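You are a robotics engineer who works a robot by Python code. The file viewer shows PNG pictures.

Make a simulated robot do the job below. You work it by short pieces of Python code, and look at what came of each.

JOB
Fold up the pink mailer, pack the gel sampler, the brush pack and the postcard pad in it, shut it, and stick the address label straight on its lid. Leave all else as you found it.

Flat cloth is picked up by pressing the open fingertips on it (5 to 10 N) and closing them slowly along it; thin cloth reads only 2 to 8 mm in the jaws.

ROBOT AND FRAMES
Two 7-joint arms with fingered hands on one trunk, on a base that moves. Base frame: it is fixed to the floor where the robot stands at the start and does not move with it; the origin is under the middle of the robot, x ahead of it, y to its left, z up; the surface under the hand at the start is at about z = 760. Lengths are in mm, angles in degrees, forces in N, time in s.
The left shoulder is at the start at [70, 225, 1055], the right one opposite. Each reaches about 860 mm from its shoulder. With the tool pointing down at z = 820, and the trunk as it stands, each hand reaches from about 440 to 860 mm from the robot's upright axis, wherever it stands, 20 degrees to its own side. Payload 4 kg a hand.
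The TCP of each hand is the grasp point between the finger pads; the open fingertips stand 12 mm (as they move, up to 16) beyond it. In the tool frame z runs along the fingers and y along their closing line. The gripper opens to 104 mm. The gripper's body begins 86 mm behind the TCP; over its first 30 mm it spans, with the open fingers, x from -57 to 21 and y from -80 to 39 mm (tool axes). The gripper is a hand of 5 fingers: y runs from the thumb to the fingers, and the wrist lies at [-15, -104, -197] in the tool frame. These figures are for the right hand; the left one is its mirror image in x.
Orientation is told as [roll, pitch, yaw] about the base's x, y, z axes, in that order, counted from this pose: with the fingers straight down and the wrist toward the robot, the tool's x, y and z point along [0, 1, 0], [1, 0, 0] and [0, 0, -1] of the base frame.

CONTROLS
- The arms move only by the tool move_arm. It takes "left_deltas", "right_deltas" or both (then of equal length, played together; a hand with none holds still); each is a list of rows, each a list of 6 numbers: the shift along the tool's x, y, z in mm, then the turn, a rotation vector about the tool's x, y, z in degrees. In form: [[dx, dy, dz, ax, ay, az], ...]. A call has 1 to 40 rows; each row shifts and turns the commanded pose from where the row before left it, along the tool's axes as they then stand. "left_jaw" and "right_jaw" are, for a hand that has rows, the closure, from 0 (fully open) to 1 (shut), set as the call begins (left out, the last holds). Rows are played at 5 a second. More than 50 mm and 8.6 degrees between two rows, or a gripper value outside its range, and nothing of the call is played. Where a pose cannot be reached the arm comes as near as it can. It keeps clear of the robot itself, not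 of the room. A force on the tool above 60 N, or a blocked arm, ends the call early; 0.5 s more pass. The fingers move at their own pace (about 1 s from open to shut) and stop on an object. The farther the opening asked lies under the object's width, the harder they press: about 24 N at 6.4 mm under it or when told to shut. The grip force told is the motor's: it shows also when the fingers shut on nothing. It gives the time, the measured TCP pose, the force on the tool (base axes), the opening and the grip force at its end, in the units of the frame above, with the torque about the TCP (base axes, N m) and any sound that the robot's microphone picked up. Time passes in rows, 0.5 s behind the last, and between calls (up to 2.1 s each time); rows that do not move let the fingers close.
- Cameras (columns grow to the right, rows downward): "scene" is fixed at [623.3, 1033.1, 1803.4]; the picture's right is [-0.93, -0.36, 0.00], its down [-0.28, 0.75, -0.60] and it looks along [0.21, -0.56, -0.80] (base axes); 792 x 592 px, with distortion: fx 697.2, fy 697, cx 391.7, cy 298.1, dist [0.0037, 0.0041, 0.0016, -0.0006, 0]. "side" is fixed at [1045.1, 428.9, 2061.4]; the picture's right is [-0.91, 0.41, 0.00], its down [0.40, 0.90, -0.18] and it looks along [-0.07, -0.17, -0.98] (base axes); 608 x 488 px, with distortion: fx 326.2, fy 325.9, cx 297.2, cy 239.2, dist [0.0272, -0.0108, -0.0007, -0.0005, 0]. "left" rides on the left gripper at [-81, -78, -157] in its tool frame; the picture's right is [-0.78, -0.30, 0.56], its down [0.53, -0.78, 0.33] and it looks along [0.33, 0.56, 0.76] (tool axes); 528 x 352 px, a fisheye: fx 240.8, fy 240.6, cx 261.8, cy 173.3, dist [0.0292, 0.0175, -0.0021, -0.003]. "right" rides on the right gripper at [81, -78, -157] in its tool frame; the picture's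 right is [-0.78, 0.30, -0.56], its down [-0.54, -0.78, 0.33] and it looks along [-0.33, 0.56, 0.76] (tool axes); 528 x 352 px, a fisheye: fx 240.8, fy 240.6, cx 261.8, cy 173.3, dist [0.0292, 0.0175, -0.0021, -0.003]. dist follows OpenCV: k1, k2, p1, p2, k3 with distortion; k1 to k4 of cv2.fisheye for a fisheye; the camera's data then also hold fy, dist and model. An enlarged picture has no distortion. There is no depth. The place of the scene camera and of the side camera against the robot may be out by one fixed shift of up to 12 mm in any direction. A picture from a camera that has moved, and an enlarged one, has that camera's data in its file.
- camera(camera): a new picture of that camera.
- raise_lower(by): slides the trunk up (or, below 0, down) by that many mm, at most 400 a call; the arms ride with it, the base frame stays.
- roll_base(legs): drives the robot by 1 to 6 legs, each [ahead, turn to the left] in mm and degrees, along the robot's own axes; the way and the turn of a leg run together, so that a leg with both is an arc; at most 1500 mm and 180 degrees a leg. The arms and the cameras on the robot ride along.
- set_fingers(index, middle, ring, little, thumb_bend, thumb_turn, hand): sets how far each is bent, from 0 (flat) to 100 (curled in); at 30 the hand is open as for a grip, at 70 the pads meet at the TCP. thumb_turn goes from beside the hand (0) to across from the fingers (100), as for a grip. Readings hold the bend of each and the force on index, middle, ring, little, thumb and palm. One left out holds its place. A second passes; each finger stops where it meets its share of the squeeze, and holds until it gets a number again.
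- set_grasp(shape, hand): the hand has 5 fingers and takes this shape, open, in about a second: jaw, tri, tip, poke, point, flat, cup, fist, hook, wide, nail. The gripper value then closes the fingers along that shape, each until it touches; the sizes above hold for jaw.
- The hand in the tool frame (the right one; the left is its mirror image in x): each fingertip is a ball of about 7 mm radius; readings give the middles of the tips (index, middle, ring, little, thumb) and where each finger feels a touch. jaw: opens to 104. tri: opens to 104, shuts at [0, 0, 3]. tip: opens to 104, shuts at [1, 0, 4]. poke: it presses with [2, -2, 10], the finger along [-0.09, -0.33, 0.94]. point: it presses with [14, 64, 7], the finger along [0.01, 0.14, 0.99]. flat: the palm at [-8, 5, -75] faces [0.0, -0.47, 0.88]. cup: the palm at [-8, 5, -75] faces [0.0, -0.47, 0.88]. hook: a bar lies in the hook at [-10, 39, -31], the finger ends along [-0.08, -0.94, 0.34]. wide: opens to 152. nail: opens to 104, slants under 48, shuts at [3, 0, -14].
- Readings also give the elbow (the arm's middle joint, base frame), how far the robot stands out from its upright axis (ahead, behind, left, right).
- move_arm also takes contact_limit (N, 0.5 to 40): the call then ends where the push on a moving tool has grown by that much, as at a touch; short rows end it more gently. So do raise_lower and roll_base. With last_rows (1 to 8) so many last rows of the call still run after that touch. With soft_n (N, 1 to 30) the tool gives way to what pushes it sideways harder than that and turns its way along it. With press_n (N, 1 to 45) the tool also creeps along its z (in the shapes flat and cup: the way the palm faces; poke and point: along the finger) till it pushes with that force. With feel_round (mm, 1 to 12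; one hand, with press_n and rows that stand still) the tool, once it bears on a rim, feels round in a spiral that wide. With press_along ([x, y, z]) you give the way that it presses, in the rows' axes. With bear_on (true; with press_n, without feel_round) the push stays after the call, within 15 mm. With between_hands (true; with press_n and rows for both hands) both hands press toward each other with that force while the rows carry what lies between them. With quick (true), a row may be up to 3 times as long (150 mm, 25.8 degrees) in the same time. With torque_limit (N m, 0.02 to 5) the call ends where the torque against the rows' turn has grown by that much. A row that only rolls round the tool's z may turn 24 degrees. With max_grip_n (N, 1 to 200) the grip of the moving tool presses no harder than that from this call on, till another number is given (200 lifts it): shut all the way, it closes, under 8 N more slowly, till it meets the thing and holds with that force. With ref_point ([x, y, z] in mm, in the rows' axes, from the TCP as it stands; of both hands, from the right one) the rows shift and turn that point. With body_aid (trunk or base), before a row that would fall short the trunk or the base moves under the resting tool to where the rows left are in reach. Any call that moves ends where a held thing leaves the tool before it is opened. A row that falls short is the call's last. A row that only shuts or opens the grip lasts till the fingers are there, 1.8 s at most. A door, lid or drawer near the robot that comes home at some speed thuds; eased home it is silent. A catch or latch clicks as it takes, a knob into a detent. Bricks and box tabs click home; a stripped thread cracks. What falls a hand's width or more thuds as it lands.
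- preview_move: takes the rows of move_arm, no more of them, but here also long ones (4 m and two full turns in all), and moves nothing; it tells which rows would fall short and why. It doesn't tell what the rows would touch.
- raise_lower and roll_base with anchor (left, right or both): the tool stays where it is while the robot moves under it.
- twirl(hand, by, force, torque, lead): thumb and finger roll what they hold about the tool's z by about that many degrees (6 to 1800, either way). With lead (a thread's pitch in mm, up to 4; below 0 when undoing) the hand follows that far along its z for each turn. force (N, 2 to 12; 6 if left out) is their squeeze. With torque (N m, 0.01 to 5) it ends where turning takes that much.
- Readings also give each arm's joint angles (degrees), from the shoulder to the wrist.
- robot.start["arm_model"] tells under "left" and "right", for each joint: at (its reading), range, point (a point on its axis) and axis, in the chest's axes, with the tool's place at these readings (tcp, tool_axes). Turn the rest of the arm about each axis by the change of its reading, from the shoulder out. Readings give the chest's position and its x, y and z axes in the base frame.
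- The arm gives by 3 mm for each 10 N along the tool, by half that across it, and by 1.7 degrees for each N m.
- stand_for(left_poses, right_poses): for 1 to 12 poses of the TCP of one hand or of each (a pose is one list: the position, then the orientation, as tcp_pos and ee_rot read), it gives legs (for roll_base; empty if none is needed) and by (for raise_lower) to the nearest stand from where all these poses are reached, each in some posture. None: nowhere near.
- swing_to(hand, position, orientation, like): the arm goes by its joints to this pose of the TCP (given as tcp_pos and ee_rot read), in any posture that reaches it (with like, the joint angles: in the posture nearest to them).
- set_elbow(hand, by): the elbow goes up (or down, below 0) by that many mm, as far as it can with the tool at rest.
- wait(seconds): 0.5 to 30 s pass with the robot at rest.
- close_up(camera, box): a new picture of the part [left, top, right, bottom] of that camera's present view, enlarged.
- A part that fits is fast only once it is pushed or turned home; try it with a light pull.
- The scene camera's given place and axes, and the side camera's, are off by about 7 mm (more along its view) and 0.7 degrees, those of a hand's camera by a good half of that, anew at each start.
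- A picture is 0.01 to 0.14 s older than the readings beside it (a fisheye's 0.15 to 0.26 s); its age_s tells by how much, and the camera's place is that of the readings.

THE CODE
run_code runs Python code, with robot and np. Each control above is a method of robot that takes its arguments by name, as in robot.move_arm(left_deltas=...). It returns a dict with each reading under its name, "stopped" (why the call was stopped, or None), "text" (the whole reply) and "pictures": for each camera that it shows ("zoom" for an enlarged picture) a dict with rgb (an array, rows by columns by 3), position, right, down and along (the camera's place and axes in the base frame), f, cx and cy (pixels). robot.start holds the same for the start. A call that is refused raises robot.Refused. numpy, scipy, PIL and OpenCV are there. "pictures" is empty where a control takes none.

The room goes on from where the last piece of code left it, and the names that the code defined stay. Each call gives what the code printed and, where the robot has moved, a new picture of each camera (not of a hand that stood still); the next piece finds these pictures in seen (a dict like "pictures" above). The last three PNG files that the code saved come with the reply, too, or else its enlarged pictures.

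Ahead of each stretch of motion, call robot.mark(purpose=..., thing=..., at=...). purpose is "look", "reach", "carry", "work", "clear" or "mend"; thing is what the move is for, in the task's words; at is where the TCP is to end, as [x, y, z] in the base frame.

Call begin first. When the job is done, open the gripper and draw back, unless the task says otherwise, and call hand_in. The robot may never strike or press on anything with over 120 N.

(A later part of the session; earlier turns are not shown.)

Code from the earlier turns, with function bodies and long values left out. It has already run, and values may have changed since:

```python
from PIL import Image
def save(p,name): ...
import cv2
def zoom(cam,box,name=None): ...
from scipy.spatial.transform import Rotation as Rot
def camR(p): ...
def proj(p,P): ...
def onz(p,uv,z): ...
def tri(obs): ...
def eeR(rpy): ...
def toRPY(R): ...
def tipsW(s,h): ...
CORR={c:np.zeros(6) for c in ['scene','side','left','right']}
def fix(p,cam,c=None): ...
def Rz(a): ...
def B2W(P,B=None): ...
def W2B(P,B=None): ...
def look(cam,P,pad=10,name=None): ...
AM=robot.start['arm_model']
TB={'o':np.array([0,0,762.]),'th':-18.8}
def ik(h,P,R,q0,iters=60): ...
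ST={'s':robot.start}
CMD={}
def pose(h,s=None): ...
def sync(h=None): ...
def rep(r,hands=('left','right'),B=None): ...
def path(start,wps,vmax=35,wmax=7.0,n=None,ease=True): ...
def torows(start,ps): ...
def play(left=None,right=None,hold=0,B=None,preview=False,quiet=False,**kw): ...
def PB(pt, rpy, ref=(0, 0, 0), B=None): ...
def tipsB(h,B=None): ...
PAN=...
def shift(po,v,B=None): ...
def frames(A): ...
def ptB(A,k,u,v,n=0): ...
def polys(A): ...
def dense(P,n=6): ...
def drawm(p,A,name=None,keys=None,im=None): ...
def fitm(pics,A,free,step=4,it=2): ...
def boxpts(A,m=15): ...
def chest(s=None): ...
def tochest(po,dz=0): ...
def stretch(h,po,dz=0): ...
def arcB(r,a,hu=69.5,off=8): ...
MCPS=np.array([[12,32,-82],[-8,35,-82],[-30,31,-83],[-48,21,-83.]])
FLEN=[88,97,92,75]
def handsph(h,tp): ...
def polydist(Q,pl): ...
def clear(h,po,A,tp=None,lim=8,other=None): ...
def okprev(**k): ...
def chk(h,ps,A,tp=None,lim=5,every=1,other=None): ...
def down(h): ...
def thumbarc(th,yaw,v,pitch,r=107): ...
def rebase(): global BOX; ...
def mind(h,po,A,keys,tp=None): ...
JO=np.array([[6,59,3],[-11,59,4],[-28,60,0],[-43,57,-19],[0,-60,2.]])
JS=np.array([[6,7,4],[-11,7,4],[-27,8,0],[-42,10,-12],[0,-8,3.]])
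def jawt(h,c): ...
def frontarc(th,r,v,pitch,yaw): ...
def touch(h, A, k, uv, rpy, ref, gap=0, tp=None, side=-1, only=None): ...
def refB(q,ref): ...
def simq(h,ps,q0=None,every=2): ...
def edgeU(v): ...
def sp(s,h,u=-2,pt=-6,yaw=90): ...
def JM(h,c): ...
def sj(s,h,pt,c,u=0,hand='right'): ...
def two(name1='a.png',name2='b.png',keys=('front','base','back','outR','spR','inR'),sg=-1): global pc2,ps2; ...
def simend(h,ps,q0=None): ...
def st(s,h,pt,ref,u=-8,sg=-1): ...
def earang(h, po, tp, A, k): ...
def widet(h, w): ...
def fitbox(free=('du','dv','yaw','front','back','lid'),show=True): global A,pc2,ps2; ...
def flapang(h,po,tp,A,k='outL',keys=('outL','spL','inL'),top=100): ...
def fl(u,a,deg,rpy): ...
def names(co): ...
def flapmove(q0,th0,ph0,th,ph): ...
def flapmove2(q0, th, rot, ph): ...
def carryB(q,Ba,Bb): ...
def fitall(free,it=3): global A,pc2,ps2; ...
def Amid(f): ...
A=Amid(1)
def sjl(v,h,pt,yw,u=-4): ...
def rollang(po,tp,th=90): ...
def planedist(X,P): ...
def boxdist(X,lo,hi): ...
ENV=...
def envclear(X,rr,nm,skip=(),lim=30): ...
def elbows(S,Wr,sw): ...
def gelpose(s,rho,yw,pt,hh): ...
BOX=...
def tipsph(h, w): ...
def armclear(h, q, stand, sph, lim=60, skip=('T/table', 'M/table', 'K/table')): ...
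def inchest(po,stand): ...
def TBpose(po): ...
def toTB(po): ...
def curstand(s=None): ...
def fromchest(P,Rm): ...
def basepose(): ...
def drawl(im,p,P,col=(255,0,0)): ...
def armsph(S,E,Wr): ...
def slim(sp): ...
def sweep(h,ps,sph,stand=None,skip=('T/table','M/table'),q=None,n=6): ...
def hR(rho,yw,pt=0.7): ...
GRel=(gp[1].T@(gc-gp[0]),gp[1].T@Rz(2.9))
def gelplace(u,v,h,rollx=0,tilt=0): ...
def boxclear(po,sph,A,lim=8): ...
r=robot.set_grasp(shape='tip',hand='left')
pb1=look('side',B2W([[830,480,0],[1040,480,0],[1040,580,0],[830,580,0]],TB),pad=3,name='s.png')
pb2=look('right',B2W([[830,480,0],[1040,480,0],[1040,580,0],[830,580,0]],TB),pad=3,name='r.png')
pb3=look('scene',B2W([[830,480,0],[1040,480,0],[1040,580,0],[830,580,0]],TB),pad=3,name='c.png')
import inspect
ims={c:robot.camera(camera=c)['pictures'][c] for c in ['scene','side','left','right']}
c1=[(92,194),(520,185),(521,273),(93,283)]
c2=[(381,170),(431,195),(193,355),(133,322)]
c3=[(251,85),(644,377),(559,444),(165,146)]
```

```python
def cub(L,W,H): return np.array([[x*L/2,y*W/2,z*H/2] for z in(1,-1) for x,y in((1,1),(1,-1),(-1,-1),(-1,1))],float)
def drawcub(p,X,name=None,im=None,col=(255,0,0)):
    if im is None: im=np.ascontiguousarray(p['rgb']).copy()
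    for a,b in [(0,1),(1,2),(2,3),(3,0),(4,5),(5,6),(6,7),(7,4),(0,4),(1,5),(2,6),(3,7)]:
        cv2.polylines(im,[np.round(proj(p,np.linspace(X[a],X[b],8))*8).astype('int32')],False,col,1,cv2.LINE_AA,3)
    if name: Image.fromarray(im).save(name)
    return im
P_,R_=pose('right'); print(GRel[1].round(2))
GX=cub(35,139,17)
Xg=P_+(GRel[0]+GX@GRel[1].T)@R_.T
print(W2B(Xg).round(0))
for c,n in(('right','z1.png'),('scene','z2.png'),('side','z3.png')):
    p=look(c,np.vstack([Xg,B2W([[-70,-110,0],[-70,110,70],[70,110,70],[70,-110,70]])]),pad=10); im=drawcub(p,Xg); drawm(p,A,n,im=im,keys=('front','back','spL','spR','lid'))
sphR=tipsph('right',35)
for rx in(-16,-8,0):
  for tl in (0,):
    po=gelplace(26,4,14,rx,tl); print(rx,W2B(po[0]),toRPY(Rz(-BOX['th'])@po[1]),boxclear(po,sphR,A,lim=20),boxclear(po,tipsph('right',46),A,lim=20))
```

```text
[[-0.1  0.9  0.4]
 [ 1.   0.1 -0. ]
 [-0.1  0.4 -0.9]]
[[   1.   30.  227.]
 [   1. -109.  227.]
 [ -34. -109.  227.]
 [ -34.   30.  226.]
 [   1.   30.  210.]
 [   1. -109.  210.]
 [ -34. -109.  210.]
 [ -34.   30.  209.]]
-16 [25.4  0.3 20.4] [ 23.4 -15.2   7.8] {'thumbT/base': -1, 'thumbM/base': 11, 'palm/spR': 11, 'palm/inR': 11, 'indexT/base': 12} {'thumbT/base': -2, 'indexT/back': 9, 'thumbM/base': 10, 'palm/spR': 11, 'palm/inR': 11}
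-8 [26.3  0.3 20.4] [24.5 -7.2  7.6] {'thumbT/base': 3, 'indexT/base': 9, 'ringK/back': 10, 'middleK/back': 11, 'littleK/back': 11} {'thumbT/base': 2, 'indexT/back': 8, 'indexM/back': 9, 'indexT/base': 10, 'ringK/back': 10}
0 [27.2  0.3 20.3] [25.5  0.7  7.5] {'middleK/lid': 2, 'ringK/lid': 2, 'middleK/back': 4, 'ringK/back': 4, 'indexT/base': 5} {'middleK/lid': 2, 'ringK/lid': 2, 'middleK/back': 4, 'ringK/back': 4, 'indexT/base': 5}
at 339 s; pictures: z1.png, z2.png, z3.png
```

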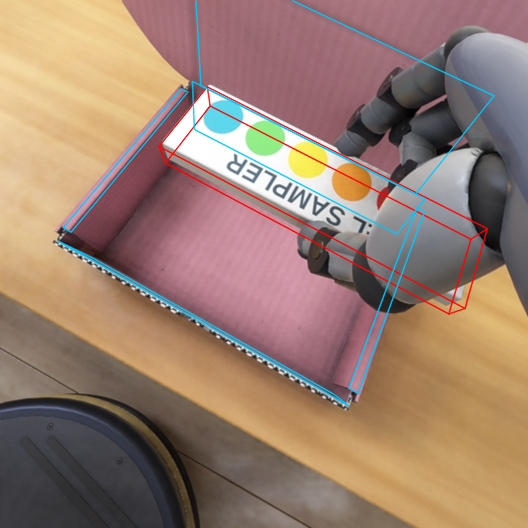

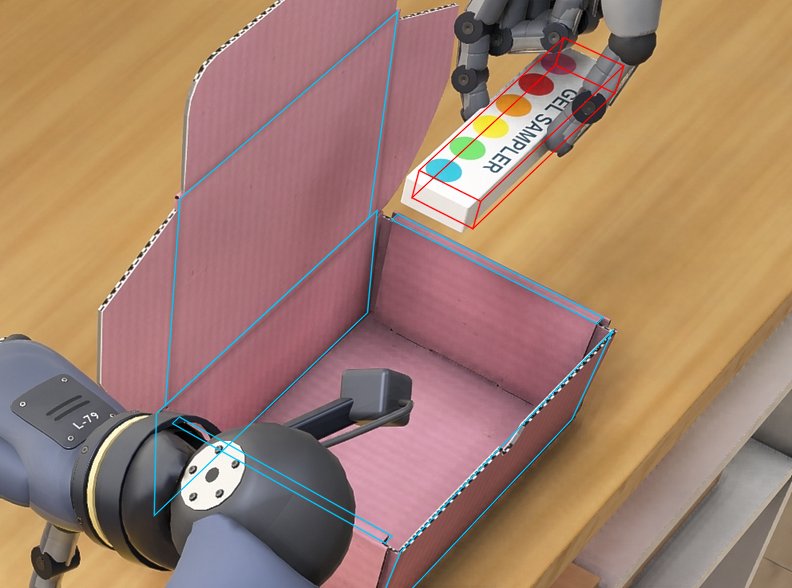

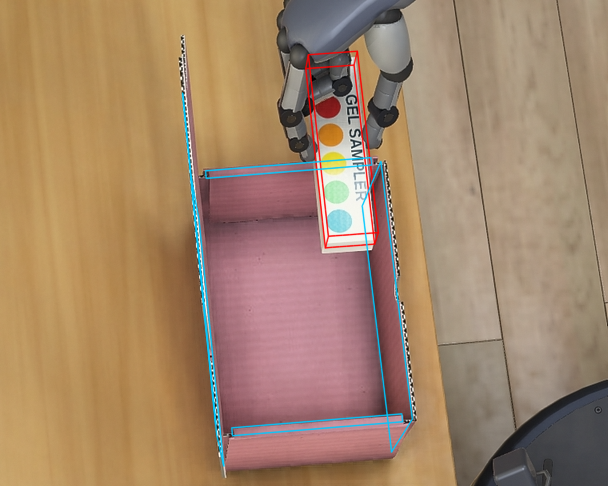

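```python
PP=np.vstack([Xg,B2W([[-70,-110,0],[-70,110,70],[70,110,70],[70,-110,70]])])
pS=look('scene',PP,pad=10); pD=look('side',PP,pad=10)
for nm,a,b in(('thIP',(590,105),(385,113)),('thMCP',(632,47),(395,70)),('thTip',(560,143),(375,141)),('ixDIP',(468,78),(293,143)),('ixPIP',(470,27),(290,117))):
    X,e=tri([(pS,a),(pD,b)]); print(nm,((X-P_)@R_).round(0),e)
print(MCPS,FLEN,JO,JS)
C,rr,nm=tipsph('right',33)
for c,n in(('scene','z2.png'),('side','z3.png'),('right','z1.png')):
    p=look(c,P_+np.array([[x,y,z] for x in(-50,30) for y in(-70,70) for z in(-100,20)])@R_.T,pad=2); im=np.ascontiguousarray(p['rgb']).copy()
    X=P_+C@R_.T; q=proj(p,X); d=np.linalg.norm(X-p['position'],axis=1)
    for i in range(len(X)):
        if nm[i].startswith(('thumb','thenar','index')): cv2.circle(im,tuple(np.round(q[i]).astype(int).tolist()),int(rr[i]*p['f']/d[i]),(0,255,0),1)
    Image.fromarray(im).save(n)
```

```text
thIP [  5. -30. -17.] [0.6, 0.6]
thMCP [  3. -38. -48.] [0.3, 0.3]
thTip [  5. -24.   5.] [1.0, 1.0]
ixDIP [ 2. 34. -7.] [1.1, 1.1]
ixPIP [ 11.  39. -33.] [0.5, 0.5]
[[ 12.  32. -82.]
 [ -8.  35. -82.]
 [-30.  31. -83.]
 [-48.  21. -83.]] [88, 97, 92, 75] [[  6.  59.   3.]
 [-11.  59.   4.]
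 [-28.  60.   0.]
 [-43.  57. -19.]
 [  0. -60.   2.]] [[  6.   7.   4.]
 [-11.   7.   4.]
 [-27.   8.   0.]
 [-42.  10. -12.]
 [  0.  -8.   3.]]
at 339 s; pictures: z2.png, z3.png, z1.png
```

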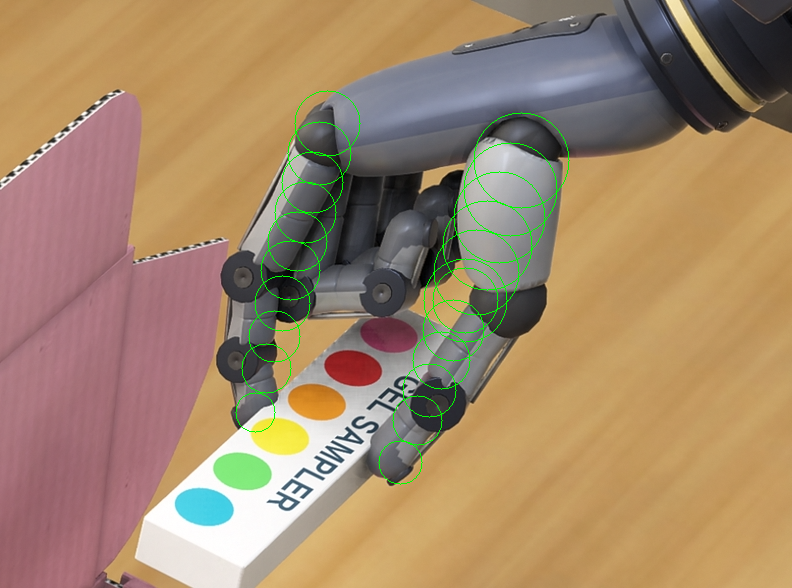

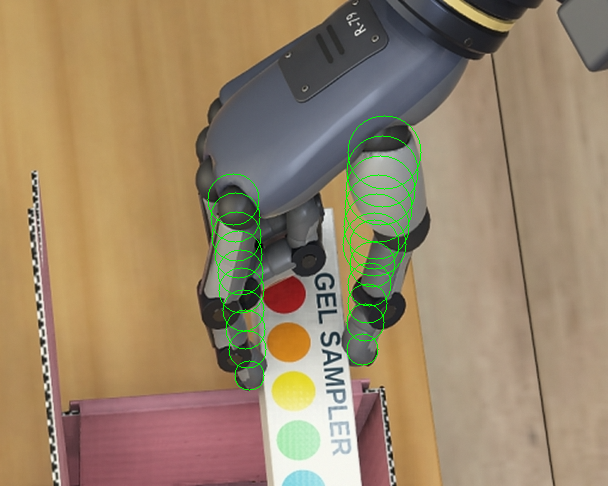

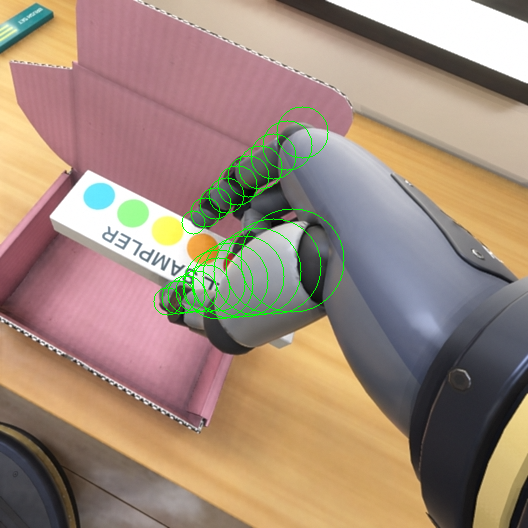

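```python
def tipsph2(h,w):
    C,rr,nm=tipsph('right',w); k=np.array([not x.startswith(('index','thumb','thenar')) for x in nm]); C=list(C[k]);rr=list(rr[k]);nm=list(np.array(nm)[k])
    f=(w-29)/75; L=lambda a,b:np.array(a,float)*(1-f)+np.array(b,float)*f
    it=L([0,21,3],[1,59,1.5]); dip=L([2,33,-9],[3,58,-17]); pip=L([6,39,-33],[7,52,-41]); tt=L([0,-22.5,3],[0,-59.5,2]); ip=L([3,-30,-17],[3,-58,-20]); mp=L([4,-38,-48],[5,-53,-52])
    def cap(a,b,r0,r1,n_):
        n=max(2,int(np.linalg.norm(np.array(b)-a)/6)+1)
        for t in np.linspace(0,1,n): C.append(a+(np.array(b)-a)*t); rr.append(r0+(r1-r0)*t); nm.append(n_)
    C.append(it);rr.append(7);nm.append('indexT'); C.append(tt);rr.append(7.5);nm.append('thumbT')
    cap((it+dip)/2,dip,7,7.5,'indexD'); cap(dip,pip,7.5,9,'indexM'); cap(pip,MCPS[0],9,10,'indexP')
    cap((tt+ip)/2,ip,7.5,9,'thumbD'); cap(ip,mp,9,12,'thumbM'); cap(mp,[14,-27,-90],13,16,'thenar')
    return np.array(C)*[1 if h=='right' else -1,1,1],np.array(rr),[str(x) for x in nm]
def gelX(po): return W2B(po[0]+(GRel[0]+(GX+[0,3,0])@GRel[1].T)@po[1].T)
for rx,u,v in((-9,26,4),(-15,30,10),(-20,33,14),(-25,35,16),(-30,37,16)):
    h=2.5+17.5*np.sin(np.radians(-rx))+8.5*np.cos(np.radians(rx))+1
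    po=gelplace(u,v,h,rx,0); X=gelX(po); print(rx,W2B(po[0]),toRPY(Rz(-BOX['th'])@po[1]),'final u',round(X[X[:,2].argmin(),0]+17.5),boxclear(po,tipsph2('right',29),A,lim=12),boxclear(po,tipsph2('right',42),A,lim=12),simend('right',path(CMD['right'],[po])))
```

```text
-9 [26.2  0.3 21. ] [24.3 -8.2  7.6] final u 28 {'thumbT/base': 6, 'indexM/back': 6, 'indexP/back': 6, 'indexD/back': 8, 'ringK/back': 10} {'indexD/back': 4, 'indexM/back': 4, 'indexP/back': 4, 'thumbT/base': 5, 'indexP/lid': 9} (True, 24, [33, 32, -51, 107, 37, -52, 44])
-15 [29.6  6.3 22.6] [ 23.5 -14.2   7.7] final u 33 {'thumbT/base': 5, 'indexD/back': 7, 'indexM/back': 7, 'indexP/back': 7, 'ringK/back': 9} {'indexD/back': 3, 'indexM/back': 3, 'thumbT/base': 4, 'indexP/back': 6, 'indexT/back': 8} (True, 24, [31, 32, -51, 108, 30, -47, 44])
-20 [32.  10.3 23.8] [ 22.8 -19.1   7.9] final u 37 {'thumbT/base': 4, 'indexD/back': 6, 'indexM/back': 6, 'ringK/back': 9, 'indexP/back': 9} {'thumbT/base': 2, 'indexD/back': 3, 'indexM/back': 3, 'indexT/back': 7, 'indexP/back': 8} (True, 23, [28, 32, -51, 109, 24, -43, 45])
-25 [33.4 12.3 24.8] [ 22.  -24.1   8.2] final u 40 {'thumbT/base': 4, 'wrist/front': 7, 'indexD/back': 7, 'indexM/back': 7, 'ringK/back': 10} {'thumbT/base': 1, 'indexD/back': 4, 'indexM/back': 4, 'indexT/back': 6, 'wrist/front': 7} (True, 23, [25, 31, -50, 110, 19, -38, 45])
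-30 [34.9 12.3 25.7] [ 21.2 -29.    8.6] final u 44 {'wrist/front': -1, 'thumbT/base': 3, 'indexD/back': 8, 'indexM/back': 8, 'wrist/spR': 9} {'wrist/front': -1, 'thumbT/base': 0, 'indexD/back': 5, 'indexM/back': 5, 'indexT/back': 6} (True, 22, [22, 31, -49, 109, 13, -33, 45])
at 339 s; pictures: none, as the robot has not moved
```

```python
def objclear(Xb,A,lim=12):
    # Xb: points in the box frame
    out={}
    for k,(R,t) in frames(A).items():
        d=(polydist((Xb-t)@R,PAN[k])-1.2).min()
        if d<lim: out[k]=round(float(d),1)
    return out
def edges(X): return np.vstack([np.linspace(X[a],X[b],10) for a,b in [(0,1),(1,2),(2,3),(3,0),(4,5),(5,6),(6,7),(7,4)]])
def worstbox(ps,sph,A,lim=12):
    w={}
    for po in ps:
        for k,v in boxclear(po,sph,A,lim).items(): w[k]=min(w.get(k,99),v)
    return sorted(w.items(),key=lambda kv:kv[1])[:6]
sync()
hfin=2.5+17.5*np.sin(np.radians(20))+8.5*np.cos(np.radians(20))+0.5
gR=gelplace(32.5,8,hfin,-20,0)
pR=path(CMD['right'],[gelplace(5,2,130,-10,0),gelplace(22,8,60,-18,0),gelplace(31,8,hfin+12,-20,0)],vmax=30)
pR+=path(pR[-1],[gR],n=3,ease=False)
print(len(pR),worstbox(pR,tipsph2('right',29),A)); print([objclear(edges(gelX(p)),A) for p in pR])
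BR=np.array([931.6,528.4]); BRyaw=-4.1
def brushpose(rho,pitch=0,dh=0,along=0):
    Rb=Rz(BRyaw-90)@Rot.from_euler('x',rho,degrees=True).as_matrix()@Rot.from_euler('y',-pitch,degrees=True).as_matrix()@eeR([0,0,0])
    c=np.r_[BR+along*Rz(BRyaw)[:2,0],8.0+dh]
    return PB(c,Rb,(0,0,3),TB)
for rho in (20,25,30,35,-25):
    g=brushpose(rho); P,R=toTB(g)
    print(rho,P,toRPY(R),'wrist',(P+R@[15,-104,-197]).round(0),'str',round(stretch('left',g)))
    ps=path(CMD['left'],[brushpose(rho,dh=90),g]); ok,w,q,pts=sweep('left',ps,slim(tipsph2('left',55))); print('   ',ok,w,np.round(q))
```

```text
12 [('thumbT/base', 4), ('indexD/back', 7), ('indexM/back', 7), ('ringK/back', 9), ('indexP/back', 10)]
[{}, {}, {}, {}, {}, {}, {}, {}, {}, {'base': 8.8}, {'base': 4.8}, {'base': 0.8}]
20 [930.6 528.5  10.8] [ 20.    0.  -94.1] wrist [885. 636. 201.] str 629
    True [('indexD/table', 8), ('thumbD/table', 10), ('middleK/table', 26), ('indexP/table', 33), ('ringK/table', 35), ('thenar/disp', 42)] [  63.   35.  -44.   29.   95.  -73. -110.]
25 [930.3 528.5  10.7] [ 25.    0.  -94.1] wrist [868. 637. 196.] str 615
    True [('indexD/table', 7), ('thumbD/table', 10), ('middleK/table', 26), ('indexP/table', 32), ('ringK/table', 37), ('thenar/table', 41)] [  57.   39.  -43.   40.   97.  -67. -109.]
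30 [930.1 528.5  10.6] [ 30.    0.  -94.1] wrist [852. 638. 189.] str 603
    True [('indexD/table', 7), ('thumbD/table', 9), ('middleK/table', 26), ('indexP/table', 29), ('ringK/table', 37), ('thenar/table', 38)] [  53.   43.  -43.   47.   99.  -61. -110.]
35 [929.9 528.5  10.5] [ 35.    0.  -94.1] wrist [837. 639. 180.] str 591
    True [('indexD/table', 7), ('thumbD/table', 8), ('middleK/table', 25), ('indexP/table', 27), ('wrist/disp', 33), ('thenar/table', 36)] [  50.   45.  -43.   53.  101.  -56. -112.]
-25 [932.9 528.3  10.7] [-25.   -0.  -94.1] wrist [1037.  625.  183.] str 776
    False [('indexD/table', 40), ('thumbM/disp', 44), ('thumbD/disp', 45), ('thenar/disp', 46), ('thumbT/disp', 48), ('ringK/table', 51)] [  78.   23.  -31.    2.   61. -103.  -97.]
at 339 s; pictures: none, as the robot has not moved
```

```python
BX=cub(35,168,11.5)
def brushrel(g):
    c=B2W(np.r_[BR,5.75],TB); Ro=Rz(TB['th']+BRyaw-90)
    return (c-g[0])@g[1], g[1].T@Ro
def objplace(rel,u,v,h,rollx=0,tilt=0,yaw=0):
    Rg=Rz(yaw)@Rot.from_euler('xy',[tilt,rollx],degrees=True).as_matrix(); return PB((u,v,h),Rg@rel[1].T,rel[0])
def objX(po,rel,X): return W2B(po[0]+(rel[0]+X@rel[1].T)@po[1].T)
for rho in (25,30,35):
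  for gp in (0,10):
    g=brushpose(rho,gp); rel=brushrel(g)
    ok,w,q,pts=sweep('left',path(CMD['left'],[brushpose(rho,gp,dh=90),g]),slim(tipsph2('left',55)))
    for rx in ((10,) if gp==0 else (0,)):
        pl=objplace(rel,-16,0,9+17.5*np.sin(np.radians(abs(rx))),rx)
        ps=path(g,[shift(g,[-40,-20,120],TB),shift(pl,[-15,20,150]),pl])
        print(rho,gp,rx,'rpy',toRPY(Rz(-BOX['th'])@pl[1]),'str',round(stretch('left',g)),round(stretch('left',pl)),simend('left',ps,q),boxclear(pl,tipsph2('left',38),A,lim=15), w[:2])
```

```text
25 0 10 rpy [25. 10.  0.] str 615 511 (True, 0, [79, -3, -103, 82, 56, -102, 89]) {'indexT/base': 1, 'indexD/base': 5, 'indexM/base': 9, 'thumbT/base': 10, 'thenar/front': 13} [('indexD/table', 7), ('thumbD/table', 10)]
25 10 0 rpy [25.3 -9.1 -4.3] str 639 482 (True, 0, [83, -7, -116, 90, 46, -104, 105]) {'thenar/front': -6, 'thumbM/front': -5, 'thumbT/base': -2, 'indexT/base': 6, 'thumbD/base': 6} [('thumbD/table', 4), ('indexD/table', 13)]
30 0 10 rpy [30. 10.  0.] str 603 525 (True, 0, [81, -7, -107, 78, 59, -102, 87]) {'indexT/base': 1, 'indexD/base': 5, 'indexM/base': 9, 'thumbT/base': 10, 'thenar/front': 12} [('indexD/table', 7), ('thumbD/table', 9)]
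30 10 0 rpy [30.4 -8.6 -5. ] str 628 496 (True, 0, [84, -11, -119, 86, 51, -104, 103]) {'thenar/front': -6, 'thumbM/front': -5, 'thumbT/base': -2, 'thumbD/base': 5, 'indexT/base': 6} [('thumbD/table', 3), ('indexD/table', 13)]
35 0 10 rpy [35. 10.  0.] str 591 538 (True, 0, [82, -11, -111, 73, 63, -102, 84]) {'indexT/base': 1, 'indexD/base': 5, 'indexM/base': 8, 'thumbT/base': 10, 'thenar/front': 11} [('indexD/table', 7), ('thumbD/table', 8)]
35 10 0 rpy [35.4 -8.2 -5.8] str 618 510 (False, 0, [20, -20, -50, 82, -55, -104, 31]) {'thenar/front': -6, 'thumbM/front': -5, 'thumbT/base': -2, 'thumbD/base': 5, 'indexT/base': 6} [('thumbD/table', 3), ('indexD/table', 12)]
at 339 s; pictures: none, as the robot has not moved
```

```python
print(np.array(AM['left']['range']).T)
def brushpose2(rho,pitch=0,dh=0,along=0):
    Rb=Rz(BRyaw+90)@Rot.from_euler('x',-rho,degrees=True).as_matrix()@Rot.from_euler('y',-pitch,degrees=True).as_matrix()@eeR([0,0,0])
    c=np.r_[BR+along*Rz(BRyaw)[:2,0],8.0+dh]
    return PB(c,Rb,(0,0,3),TB)
for rho in (25,35,45):
    g=brushpose2(rho); ps=path(CMD['left'],[brushpose2(rho,dh=90),g]); ok,w,q,pts=sweep('left',ps,slim(tipsph2('left',55))); print(rho,round(stretch('left',g)),ok,w[:4],np.round(q))
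for rho in (20,25,30):
  g=brushpose(rho,0); rel=brushrel(g)
  ok,w,q,pts=sweep('left',path(CMD['left'],[brushpose(rho,0,dh=90),g]),slim(tipsph2('left',55)))
  for rx,tl,yw in ((10,0,0),(10,0,-10),(10,-10,0),(10,-10,-8),(10,-20,0),(5,0,-8)):
        pl=objplace(rel,-16,0,9+17.5*np.sin(np.radians(abs(rx))),rx,tl,yw)
        ps=path(g,[shift(g,[-40,-20,120],TB),shift(pl,[-15,20,150]),pl])
        print(rho,rx,tl,yw,'rpy',toRPY(Rz(-BOX['th'])@pl[1]),simend('left',ps,q),boxclear(pl,tipsph2('left',38),A,lim=10))
```

```text
[[ -66.  -23. -147.    2. -164. -115. -172.]
 [ 170.  147.  147.  144.  164.  115.  172.]]
25 566 True [('indexD/table', 9), ('thumbD/table', 11), ('ringK/table', 14), ('middleK/table', 17)] [ 43.  17. -19.  63. -17. -90. 111.]
35 545 True [('ringK/table', 8), ('indexD/table', 8), ('littleK/table', 10), ('thumbD/table', 10)] [ 36.  16. -16.  71. -23. -84. 117.]
45 532 True [('littleK/table', 0), ('ringK/table', 1), ('indexD/table', 7), ('middleK/table', 9)] [ 30.  15. -13.  75. -30. -76. 123.]
20 10 0 0 rpy [20. 10.  0.] (True, 0, [76, 1, -99, 86, 52, -101, 90]) {'indexT/base': 1, 'indexD/base': 6, 'thumbT/base': 10, 'indexM/base': 10}
20 10 0 -10 rpy [ 20.  10. -10.] (True, 0, [73, 3, -95, 90, 45, -100, 80]) {'indexT/base': 1, 'indexD/base': 6, 'thumbT/base': 10, 'indexM/base': 10, 'thenar/front': 10}
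20 10 -10 0 rpy [10. 10.  0.] (True, 0, [70, 7, -91, 93, 44, -100, 92]) {'indexT/base': 1, 'indexD/base': 6, 'thumbT/base': 10}
20 10 -10 -8 rpy [10. 10. -8.] (True, 0, [66, 9, -87, 95, 39, -99, 82]) {'indexT/base': 1, 'indexD/base': 6, 'thumbT/base': 10}
20 10 -20 0 rpy [ 0. 10.  0.] (True, 0, [61, 13, -81, 100, 35, -98, 91]) {'indexT/base': 1, 'indexD/base': 6, 'thumbT/base': 9}
20 5 0 -8 rpy [20.  5. -8.] (True, 0, [74, 2, -99, 92, 43, -101, 87]) {'indexT/base': 2, 'thumbT/base': 6, 'thenar/front': 6, 'indexD/base': 7, 'thumbM/front': 7}
25 10 0 0 rpy [25. 10.  0.] (True, 0, [79, -3, -103, 82, 56, -102, 89]) {'indexT/base': 1, 'indexD/base': 5, 'indexM/base': 9, 'thumbT/base': 10}
25 10 0 -10 rpy [ 25.  10. -10.] (True, 0, [76, 0, -100, 87, 48, -101, 80]) {'indexT/base': 1, 'indexD/base': 5, 'indexM/base': 9, 'thenar/front': 9, 'thumbT/base': 10}
25 10 -10 0 rpy [15. 10.  0.] (True, 0, [73, 4, -95, 90, 48, -100, 91]) {'indexT/base': 1, 'indexD/base': 6, 'thumbT/base': 10}
25 10 -10 -8 rpy [15. 10. -8.] (True, 0, [70, 6, -92, 92, 42, -100, 83]) {'indexT/base': 1, 'indexD/base': 6, 'thumbT/base': 10}
25 10 -20 0 rpy [ 5. 10.  0.] (True, 0, [66, 10, -86, 97, 39, -99, 92]) {'indexT/base': 1, 'indexD/base': 6, 'thumbT/base': 9}
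25 5 0 -8 rpy [25.  5. -8.] (True, 0, [77, -1, -104, 88, 47, -102, 87]) {'indexT/base': 2, 'thenar/front': 5, 'thumbT/base': 6, 'thumbM/front': 6, 'indexD/base': 7}
30 10 0 0 rpy [30. 10.  0.] (True, 0, [81, -7, -107, 78, 59, -102, 87]) {'indexT/base': 1, 'indexD/base': 5, 'indexM/base': 9, 'thumbT/base': 10}
30 10 0 -10 rpy [ 30.  10. -10.] (True, 0, [78, -4, -104, 83, 51, -102, 79]) {'indexT/base': 1, 'indexD/base': 5, 'thenar/front': 8, 'indexM/base': 9, 'thumbM/front': 9}
30 10 -10 0 rpy [20. 10.  0.] (True, 0, [76, 1, -99, 86, 52, -101, 90]) {'indexT/base': 1, 'indexD/base': 6, 'thumbT/base': 10, 'indexM/base': 10}
30 10 -10 -8 rpy [20. 10. -8.] (True, 0, [74, 3, -96, 89, 46, -100, 83]) {'indexT/base': 1, 'indexD/base': 6, 'thumbT/base': 10, 'indexM/base': 10}
30 10 -20 0 rpy [10. 10.  0.] (True, 0, [70, 8, -91, 93, 44, -100, 92]) {'indexT/base': 1, 'indexD/base': 6, 'thumbT/base': 9}
30 5 0 -8 rpy [30.  5. -8.] (True, 0, [80, -5, -108, 84, 51, -102, 86]) {'indexT/base': 2, 'thenar/front': 4, 'thumbM/front': 5, 'thumbT/base': 6, 'indexD/base': 6}
at 339 s; pictures: none, as the robot has not moved
```

```python
def brushrel2(g):
    c=B2W(np.r_[BR,5.75],TB); Ro=Rz(TB['th']+BRyaw+90)
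    return (c-g[0])@g[1], g[1].T@Ro
for rho in (12,16,20):
  g=brushpose2(rho,0); rel=brushrel2(g)
  ps0=path(CMD['left'],[brushpose2(rho,0,dh=90),g]); ok,w,q,pts=sweep('left',ps0,slim(tipsph2('left',55))); print(rho,round(stretch('left',g)),ok,w,simend('left',ps0),worstbox(ps0,tipsph2('left',70),A,lim=60))
  for rx,tl,yw in ((10,0,0),(8,0,0)):
        pl=objplace(rel,-16,0,9+17.5*np.sin(np.radians(abs(rx))),rx,tl,yw)
        ps=path(g,[shift(g,[-40,0,120],TB),shift(pl,[-15,20,150]),pl])
        print('  ',rx,tl,yw,'rpy',toRPY(Rz(-BOX['th'])@pl[1]),simend('left',ps,q),boxclear(pl,tipsph2('left',38),A,lim=12))
```

```text
12 601 True [('indexD/table', 9), ('thumbD/table', 11), ('middleK/table', 21), ('ringK/table', 22), ('littleK/table', 30), ('indexP/table', 38)] (True, 9, [53, 15, -23, 48, -12, -94, 104]) []
   10 0 0 rpy [-12.  10.   0.] (False, 0, [13, -18, -25, 106, -19, -96, 35]) {'indexT/base': 1, 'indexD/base': 6, 'thumbT/base': 10, 'indexM/base': 11}
   8 0 0 rpy [-12.   8.   0.] (False, 0, [12, -17, -26, 107, -20, -95, 36]) {'indexT/base': 1, 'indexD/base': 7, 'thumbT/base': 8}
16 589 True [('indexD/table', 9), ('thumbD/table', 11), ('middleK/table', 20), ('ringK/table', 20), ('littleK/table', 27), ('indexP/table', 38)] (True, 9, [49, 16, -21, 54, -13, -93, 106]) []
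   10 0 0 rpy [-16.  10.   0.] (False, 0, [11, -17, -23, 108, -16, -94, 36]) {'indexT/base': 1, 'indexD/base': 6, 'thumbT/base': 10, 'indexM/base': 11}
   8 0 0 rpy [-16.   8.   0.] (False, 0, [10, -17, -24, 109, -17, -92, 37]) {'indexT/base': 1, 'indexD/base': 7, 'thumbT/base': 8, 'thenar/front': 12}
20 578 True [('indexD/table', 9), ('thumbD/table', 11), ('ringK/table', 17), ('middleK/table', 19), ('littleK/table', 23), ('indexP/table', 38)] (True, 9, [46, 16, -20, 58, -15, -92, 108]) []
   10 0 0 rpy [-20.  10.   0.] (False, 0, [9, -17, -22, 109, -13, -92, 37]) {'indexT/base': 1, 'indexD/base': 6, 'thumbT/base': 10, 'indexM/base': 11}
   8 0 0 rpy [-20.   8.   0.] (False, 0, [8, -17, -23, 110, -14, -90, 37]) {'indexT/base': 1, 'indexD/base': 7, 'thumbT/base': 8, 'indexM/base': 12, 'thenar/front': 12}
at 339 s; pictures: none, as the robot has not moved
```

```python
Rpark=PB((-40,-250,190),(25,-10,15))
def prevchain(L,Rr=None):
    a={'left_deltas':torows(CMD['left'],L)}
    if Rr is not None: a['right_deltas']=torows(CMD['right'],Rr+[Rr[-1]]*(len(L)-len(Rr)))
    return robot.preview_move(**a)['text']
for nm_,bp,br in(('b20',lambda **k:brushpose2(20,**k),brushrel2),('a25',lambda **k:brushpose(25,**k),brushrel)):
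    g=bp(); rel=br(g); pl=objplace(rel,-16,0,12,10)
    L=path(CMD['left'],[bp(dh=90),g],n=8,ease=False)+path(g,[shift(g,[-40,0,120],TB),shift(pl,[-15,20,150]),pl],n=16,ease=False)
    print(nm_,prevchain(L,[Rpark]))
```

```text
b20 every row is in reach
left fingertips at the last pose, as now bent (base frame): [[716.0, -72.0, 765.0], [672.0, -30.0, 817.0], [674.0, -13.0, 817.0], [679.0, 0.0, 822.0], [606.0, -33.0, 786.0]]
right fingertips at the last pose, as now bent (base frame): [[577.0, -281.0, 950.0], [543.0, -312.0, 997.0], [539.0, -330.0, 997.0], [536.0, -343.0, 996.0], [533.0, -278.0, 943.0]]
a25 every row is in reach
left fingertips at the last pose, as now bent (base frame): [[715.0, -72.0, 765.0], [661.0, -66.0, 822.0], [663.0, -54.0, 835.0], [666.0, -48.0, 847.0], [606.0, -34.0, 786.0]]
right fingertips at the last pose, as now bent (base frame): [[577.0, -281.0, 950.0], [543.0, -312.0, 997.0], [539.0, -330.0, 997.0], [536.0, -343.0, 996.0], [533.0, -278.0, 943.0]]
at 339 s; pictures: scene, side
```

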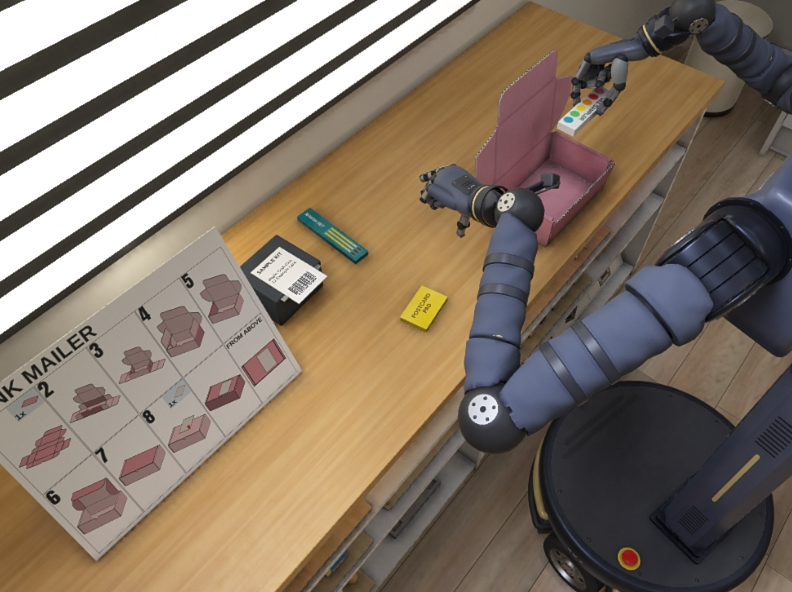

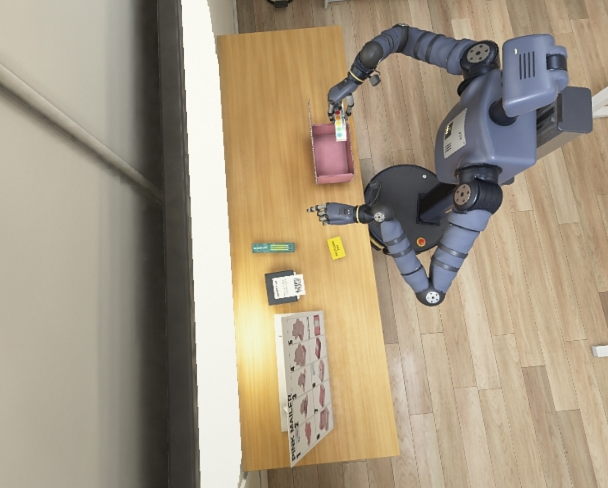

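```python
RHO=19
pL=path(CMD['left'],[brushpose2(RHO,dh=60)],n=15)
pR=path(CMD['right'],[gelplace(5,2,130,-10,0),gelplace(22,8,60,-18,0),gelplace(31,8,hfin+12,-20,0)],n=12)
pR+=path(pR[-1],[gR],n=3,ease=False)
ok,w,q,pts=sweep('left',pL,slim(tipsph2('left',80))); print(ok,w,worstbox(pL,tipsph2('left',80),A,lim=40)); okprev(left=pL,right=pR)
robot.mark(purpose='carry',thing='gel sampler',at=gR[0].round().tolist())
r=play(left=pL,right=pR,left_jaw=0.42)
```

```text
True [('indexD/disp', 43), ('indexM/disp', 43), ('indexT/disp', 46), ('indexP/disp', 53)] []
t 342.5 stopped: None
  left tcpB [268.7 369.8  72.7] rpyB [-18.9  -0.1  86.3] F_B [ 0.3 -0.2  0.8] w 59.4 g 0.0 ff [0.1, 0.0, 0.0, 0.0, 0.0, 0.1]
  right tcpB [32.3  5.2 23.3] rpyB [ 22.9 -19.2   7.9] F_B [-0.1  0.4  1.1] w 29.0 g 24.3 ff [22.0, 0.0, 0.1, 0.1, 21.5, 0.1]
   err left [-0.1  1.   1.9] 0.2
   err right [ 0.8  0.9 -0. ] 0.1
   >> left joints allow a turn about the tool's z of: [190.0, -50.0]
   >> right joints allow a turn about the tool's z of: [100.0, -30.0]
at 342 s; pictures: scene, right, left, side
```

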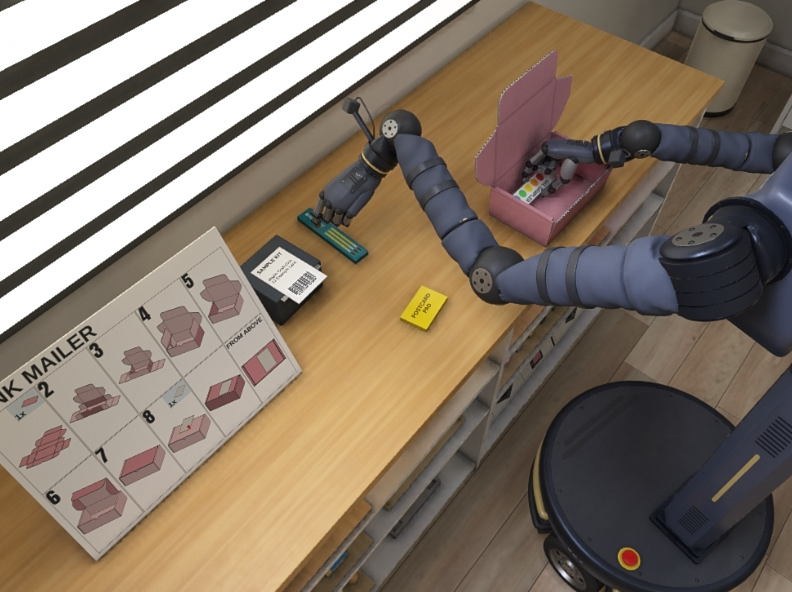

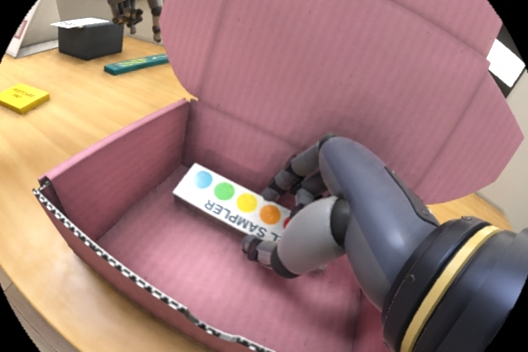

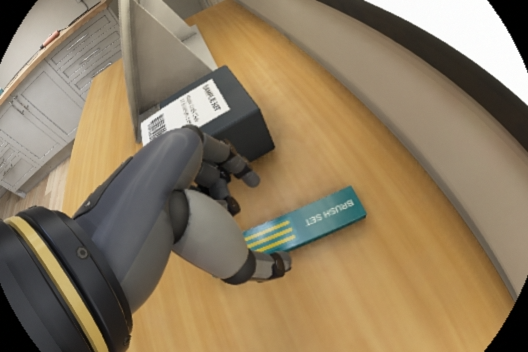

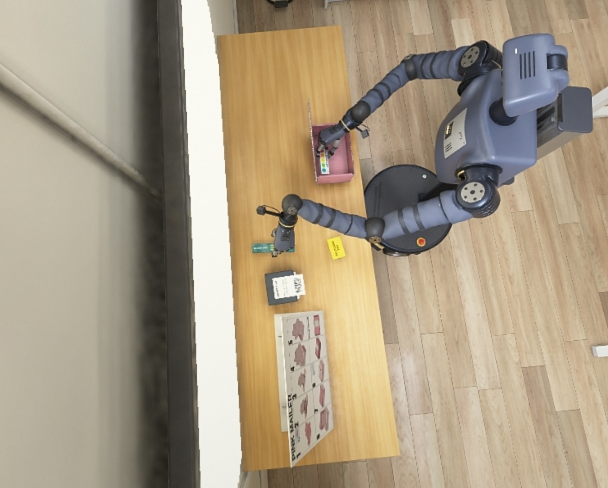

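```python
XB=B2W(np.r_[BR,5.75]+BX@Rz(BRyaw+90).T,TB)
pl_=look('left',XB,pad=25); drawcub(pl_,XB,'z1.png')
LAB=np.array([[940.8,655,74.5],[827.9,649.4,74.5],[824,724.5,74.5],[936.9,730.6,74.5]])
plab1=look('left',B2W(LAB,TB),pad=15); im=np.ascontiguousarray(plab1['rgb']).copy(); cv2.polylines(im,[np.round(proj(plab1,B2W(LAB,TB))*8).astype('int32')],True,(255,0,0),1,cv2.LINE_AA,3); Image.fromarray(im).save('z2.png')
p=look('side',B2W([[-80,-120,0],[-80,120,70],[80,120,70],[80,-120,70]]),pad=8); drawm(p,A,'z3.png',keys=('front','back','spL','spR','lid'))
```

```text
at 342 s; pictures: z1.png, z2.png, z3.png
```

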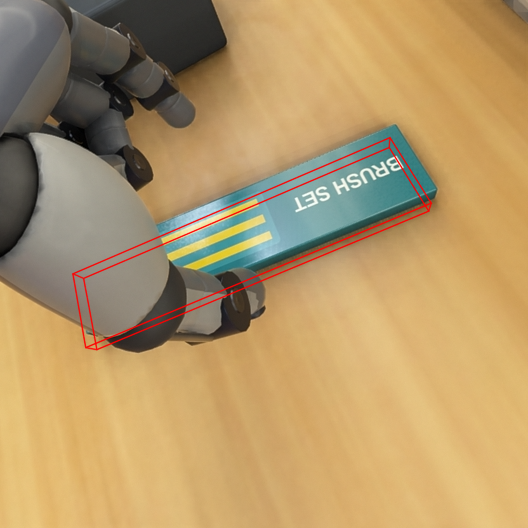

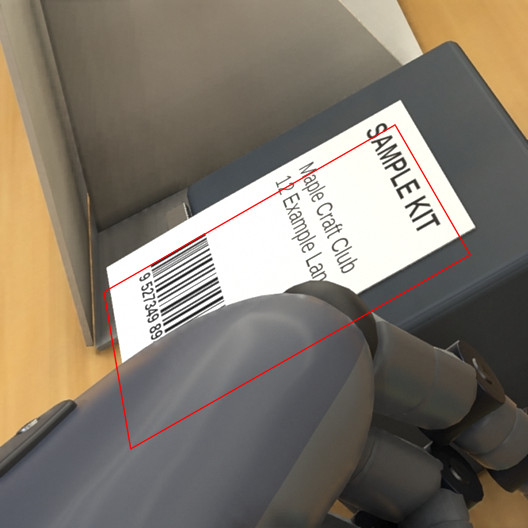

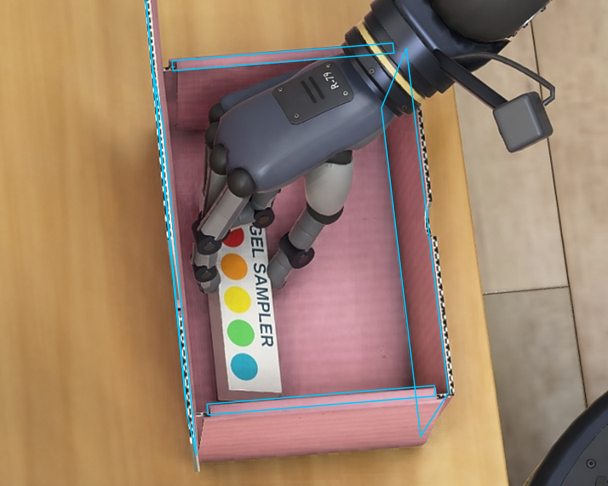

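```python
print(CORR)
for c in [(395,123),(437,187)]: print(W2B(onz(pl_,[c],771.5),TB))
print(W2B(XB[:4],TB))
for c in [(401,100),(476,229),(106,267)]: print(W2B(onz(plab1,[c],834.5),TB))
r=robot.camera(camera='left'); print(r['text'][:1500])
tw=tipsW(ST['s'],'left'); print(proj(pl_,tw[[0,4]]), proj(plab1,tw[[0]]))
P_,R_=pose('left'); p=fix(r['pictures']['left'],'left'); print((np.array(r['pictures']['left']['position'])-P_)@R_, r['pictures']['left'].get('age_s'))
```

```text
{'scene': array([ 2.3,  0.4,  2.4,  0.2, -0.5,  0.2]), 'side': array([-0.5, -7.2, -2.2,  0.3,  0.2, -0.2]), 'left': array([ 1.1, -0.9,  3.4, -0.1, -0.1, -0.4]), 'right': array([ 1.2, -2.5, -4.1,  0. ,  0.4,  0.1])}
[[1022.8  544.9   11.5]]
[[1020.5  509.6   11.5]]
[[ 849.1  551.9   11.5]
 [1016.6  539.8   11.5]
 [1014.1  504.9   11.5]
 [ 846.6  517.    11.5]]
[[942.4 741.7  74.5]]
[[945.7 663.6  74.5]]
[[825.8 736.6  74.5]]
taken
[[178.7 119.3]
 [240.6 298.4]] [[561.9 507.4]]
[ -80.8  -78.2 -158.8] 0.188
at 342 s; pictures: none, as the robot has not moved
```

```python
from scipy.optimize import least_squares
def unfix(p,cam):
    c=CORR[cam]; R2=camR(p); R=Rot.from_rotvec(c[3:],degrees=True).as_matrix().T@R2; q=dict(p); q['position']=np.asarray(p['position'])-c[:3]@R; q['right'],q['down'],q['along']=R; return q
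pf=look('left',tw[[0,4]],pad=22); im=np.ascontiguousarray(pf['rgb']).copy()
d=np.linalg.norm(tw-pf['position'],axis=1)
for i in (0,4): cv2.circle(im,tuple(np.round(proj(pf,tw[i])[0]).astype(int).tolist()),int(7*pf['f']/d[i]),(255,0,0),1)
Image.fromarray(im).save('z1.png'); print(proj(pf,tw[[0,4]]),pf['f'],pl_['f'],plab1['f'])
plabS=look('scene',B2W(LAB,TB),pad=12); im=np.ascontiguousarray(plabS['rgb']).copy(); cv2.polylines(im,[np.round(proj(plabS,B2W(LAB,TB))*8).astype('int32')],True,(255,0,0),1,cv2.LINE_AA,3); Image.fromarray(im).save('z2.png')
plabD=look('side',B2W(LAB,TB),pad=12); im=np.ascontiguousarray(plabD['rgb']).copy(); cv2.polylines(im,[np.round(proj(plabD,B2W(LAB,TB))*8).astype('int32')],True,(255,0,0),1,cv2.LINE_AA,3); Image.fromarray(im).save('z3.png')
```

```text
[[206.   87.4]
 [321.4 421.3]] 951.9 510.6 886.0
at 342 s; pictures: z1.png, z2.png, z3.png
```

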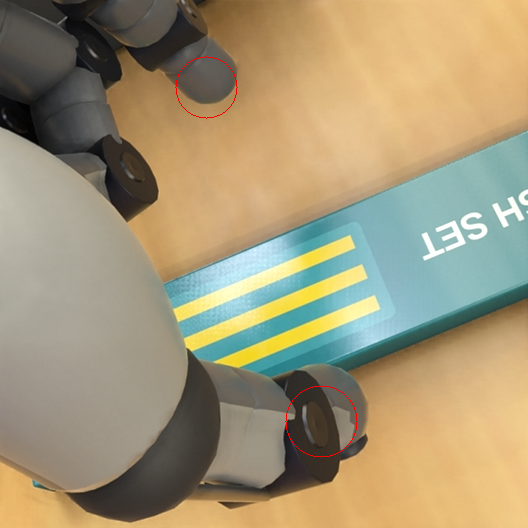

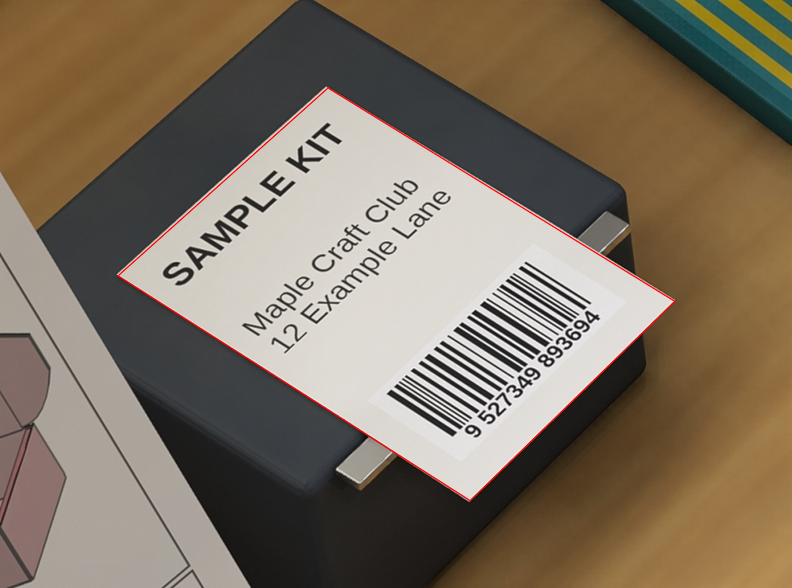

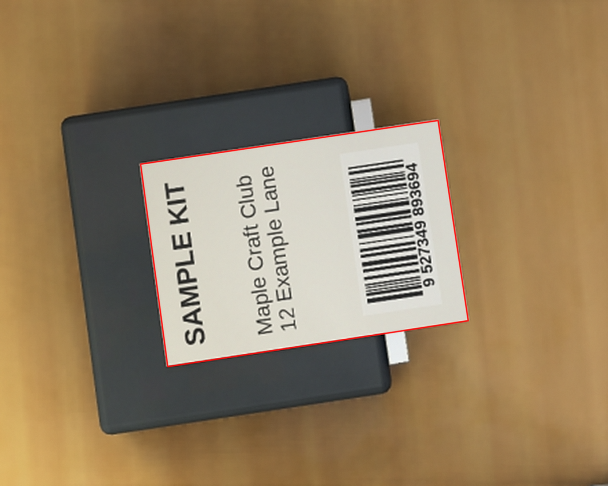

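```python
obsL=[(unfix(pl_,'left'),XB[[1,2]],[(395,123),(437,187)],1),(unfix(plab1,'left'),B2W(LAB[[3,0,2]],TB),[(401,100),(476,229),(106,267)],1),(unfix(pf,'left'),tw[[0,4]],[(207,72),(333,398)],0.7)]
def res(c):
    e=[]
    for p,X,uv,w in obsL: e+=list((w*(proj(fix(p,'left',c),X)-np.array(uv))/p['f']/0.004).ravel())
    return np.r_[e,c[:3]/4,c[3:]/1.0]
o=least_squares(res,np.zeros(6)); print(o.x,res(o.x).round(1)); print(res(np.zeros(6)).round(1)); print(res(CORR['left']).round(1))
```

```text
[ 0.1  0.3  4.7  1.1  0.1 -0.5] [-0.   0.4 -0.3  1.  -0.7 -0.4 -0.2  0.3  0.3  0.7  1.4 -1.7 -0.2 -0.6  0.   0.1  1.2  1.1  0.1 -0.5]
[-2.5  5.8 -3.4  6.   0.8  6.3  0.5  6.3  2.6  5.4  1.1  1.6 -1.4  1.7  0.   0.   0.   0.   0.   0. ]
[-2.7  6.9 -3.1  7.6 -1.8  6.9 -1.8  7.2 -0.7  6.9 -0.2  2.8 -2.1  4.3  0.3 -0.2  0.9 -0.1 -0.1 -0.4]
at 342 s; pictures: none, as the robot has not moved
```

```python
CORR['left']=o.x.copy()
BR=np.array([933.0,529.5])
gL=brushpose2(RHO,dh=0.5)
up1=shift(CMD['right'],[-8,-3,45]); up2=shift(CMD['right'],[-30,-25,115])
Rpark=PB((-15,-235,215),(22,-18,14))
pR=[CMD['right']]*2+path(CMD['right'],[up1,up2],n=5,ease=False)
pR2=path(pR[-1],[shift(up2,[-10,-60,50]),Rpark],n=7)
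print(worstbox(pR+pR2,tipsph2('right',42),A,lim=15))
pL=path(CMD['left'],[gL],n=6)
okprev(left=pL,right=pR)
robot.mark(purpose='reach',thing='brush pack',at=gL[0].round().tolist())
r=play(left=pL,right=pR,right_jaw=0.6)
if not r['stopped']:
    r=play(left=[CMD['left']],right=pR2,left_jaw=1.0)
```

```text
[('thumbT/base', 2), ('indexD/back', 3), ('indexM/back', 3), ('indexT/back', 7), ('indexP/back', 8), ('indexD/lid', 11)]
t 344.4 stopped: None
  left tcpB [269.8 371.   13.1] rpyB [-19.    0.2  86.4] F_B [-0.6 -0.1  0.9] w 59.1 g 0.1 ff [0.0, 0.0, 0.0, 0.1, 1.3, 0.1]
  right tcpB [  2.1 -19.7 139.8] rpyB [ 22.8 -19.3   7.9] F_B [-1.   0.6  0.3] w 41.8 g 0.1 ff [0.0, 0.0, 0.0, 0.0, 0.0, 0.1]
   err left [-0.4  1.1  1.8] 0.2
   err right [0.6 1.  1.5] 0.2
   >> left joints allow a turn about the tool's z of: [110.0, -40.0]
   >> right joints allow a turn about the tool's z of: [120.0, -210.0]
t 346.3 stopped: None
  left tcpB [269.9 371.1  12.9] rpyB [-19.    0.1  86.4] F_B [-0.2 -0.4  1.2] w 30.3 g 10.7 ff [18.9, 0.1, 0.1, 0.1, 20.0, 0.0]
  right tcpB [ -13.8 -236.4  215.5] rpyB [ 22.2 -18.   14. ] F_B [-0.9  0.3  1.1] w 41.8 g 0.2 ff [0.0, 0.0, 0.0, 0.0, 0.0, 0.0]
   err left [-0.4  1.2  1.6] 0.1
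   err right [ 1.2 -1.4  0.5] 0.2
   >> left joints allow a turn about the tool's z of: [110.0, -40.0]
   >> right joints allow a turn about the tool's z of: [170.0, -170.0]
at 346 s; pictures: scene, right, left, side
```

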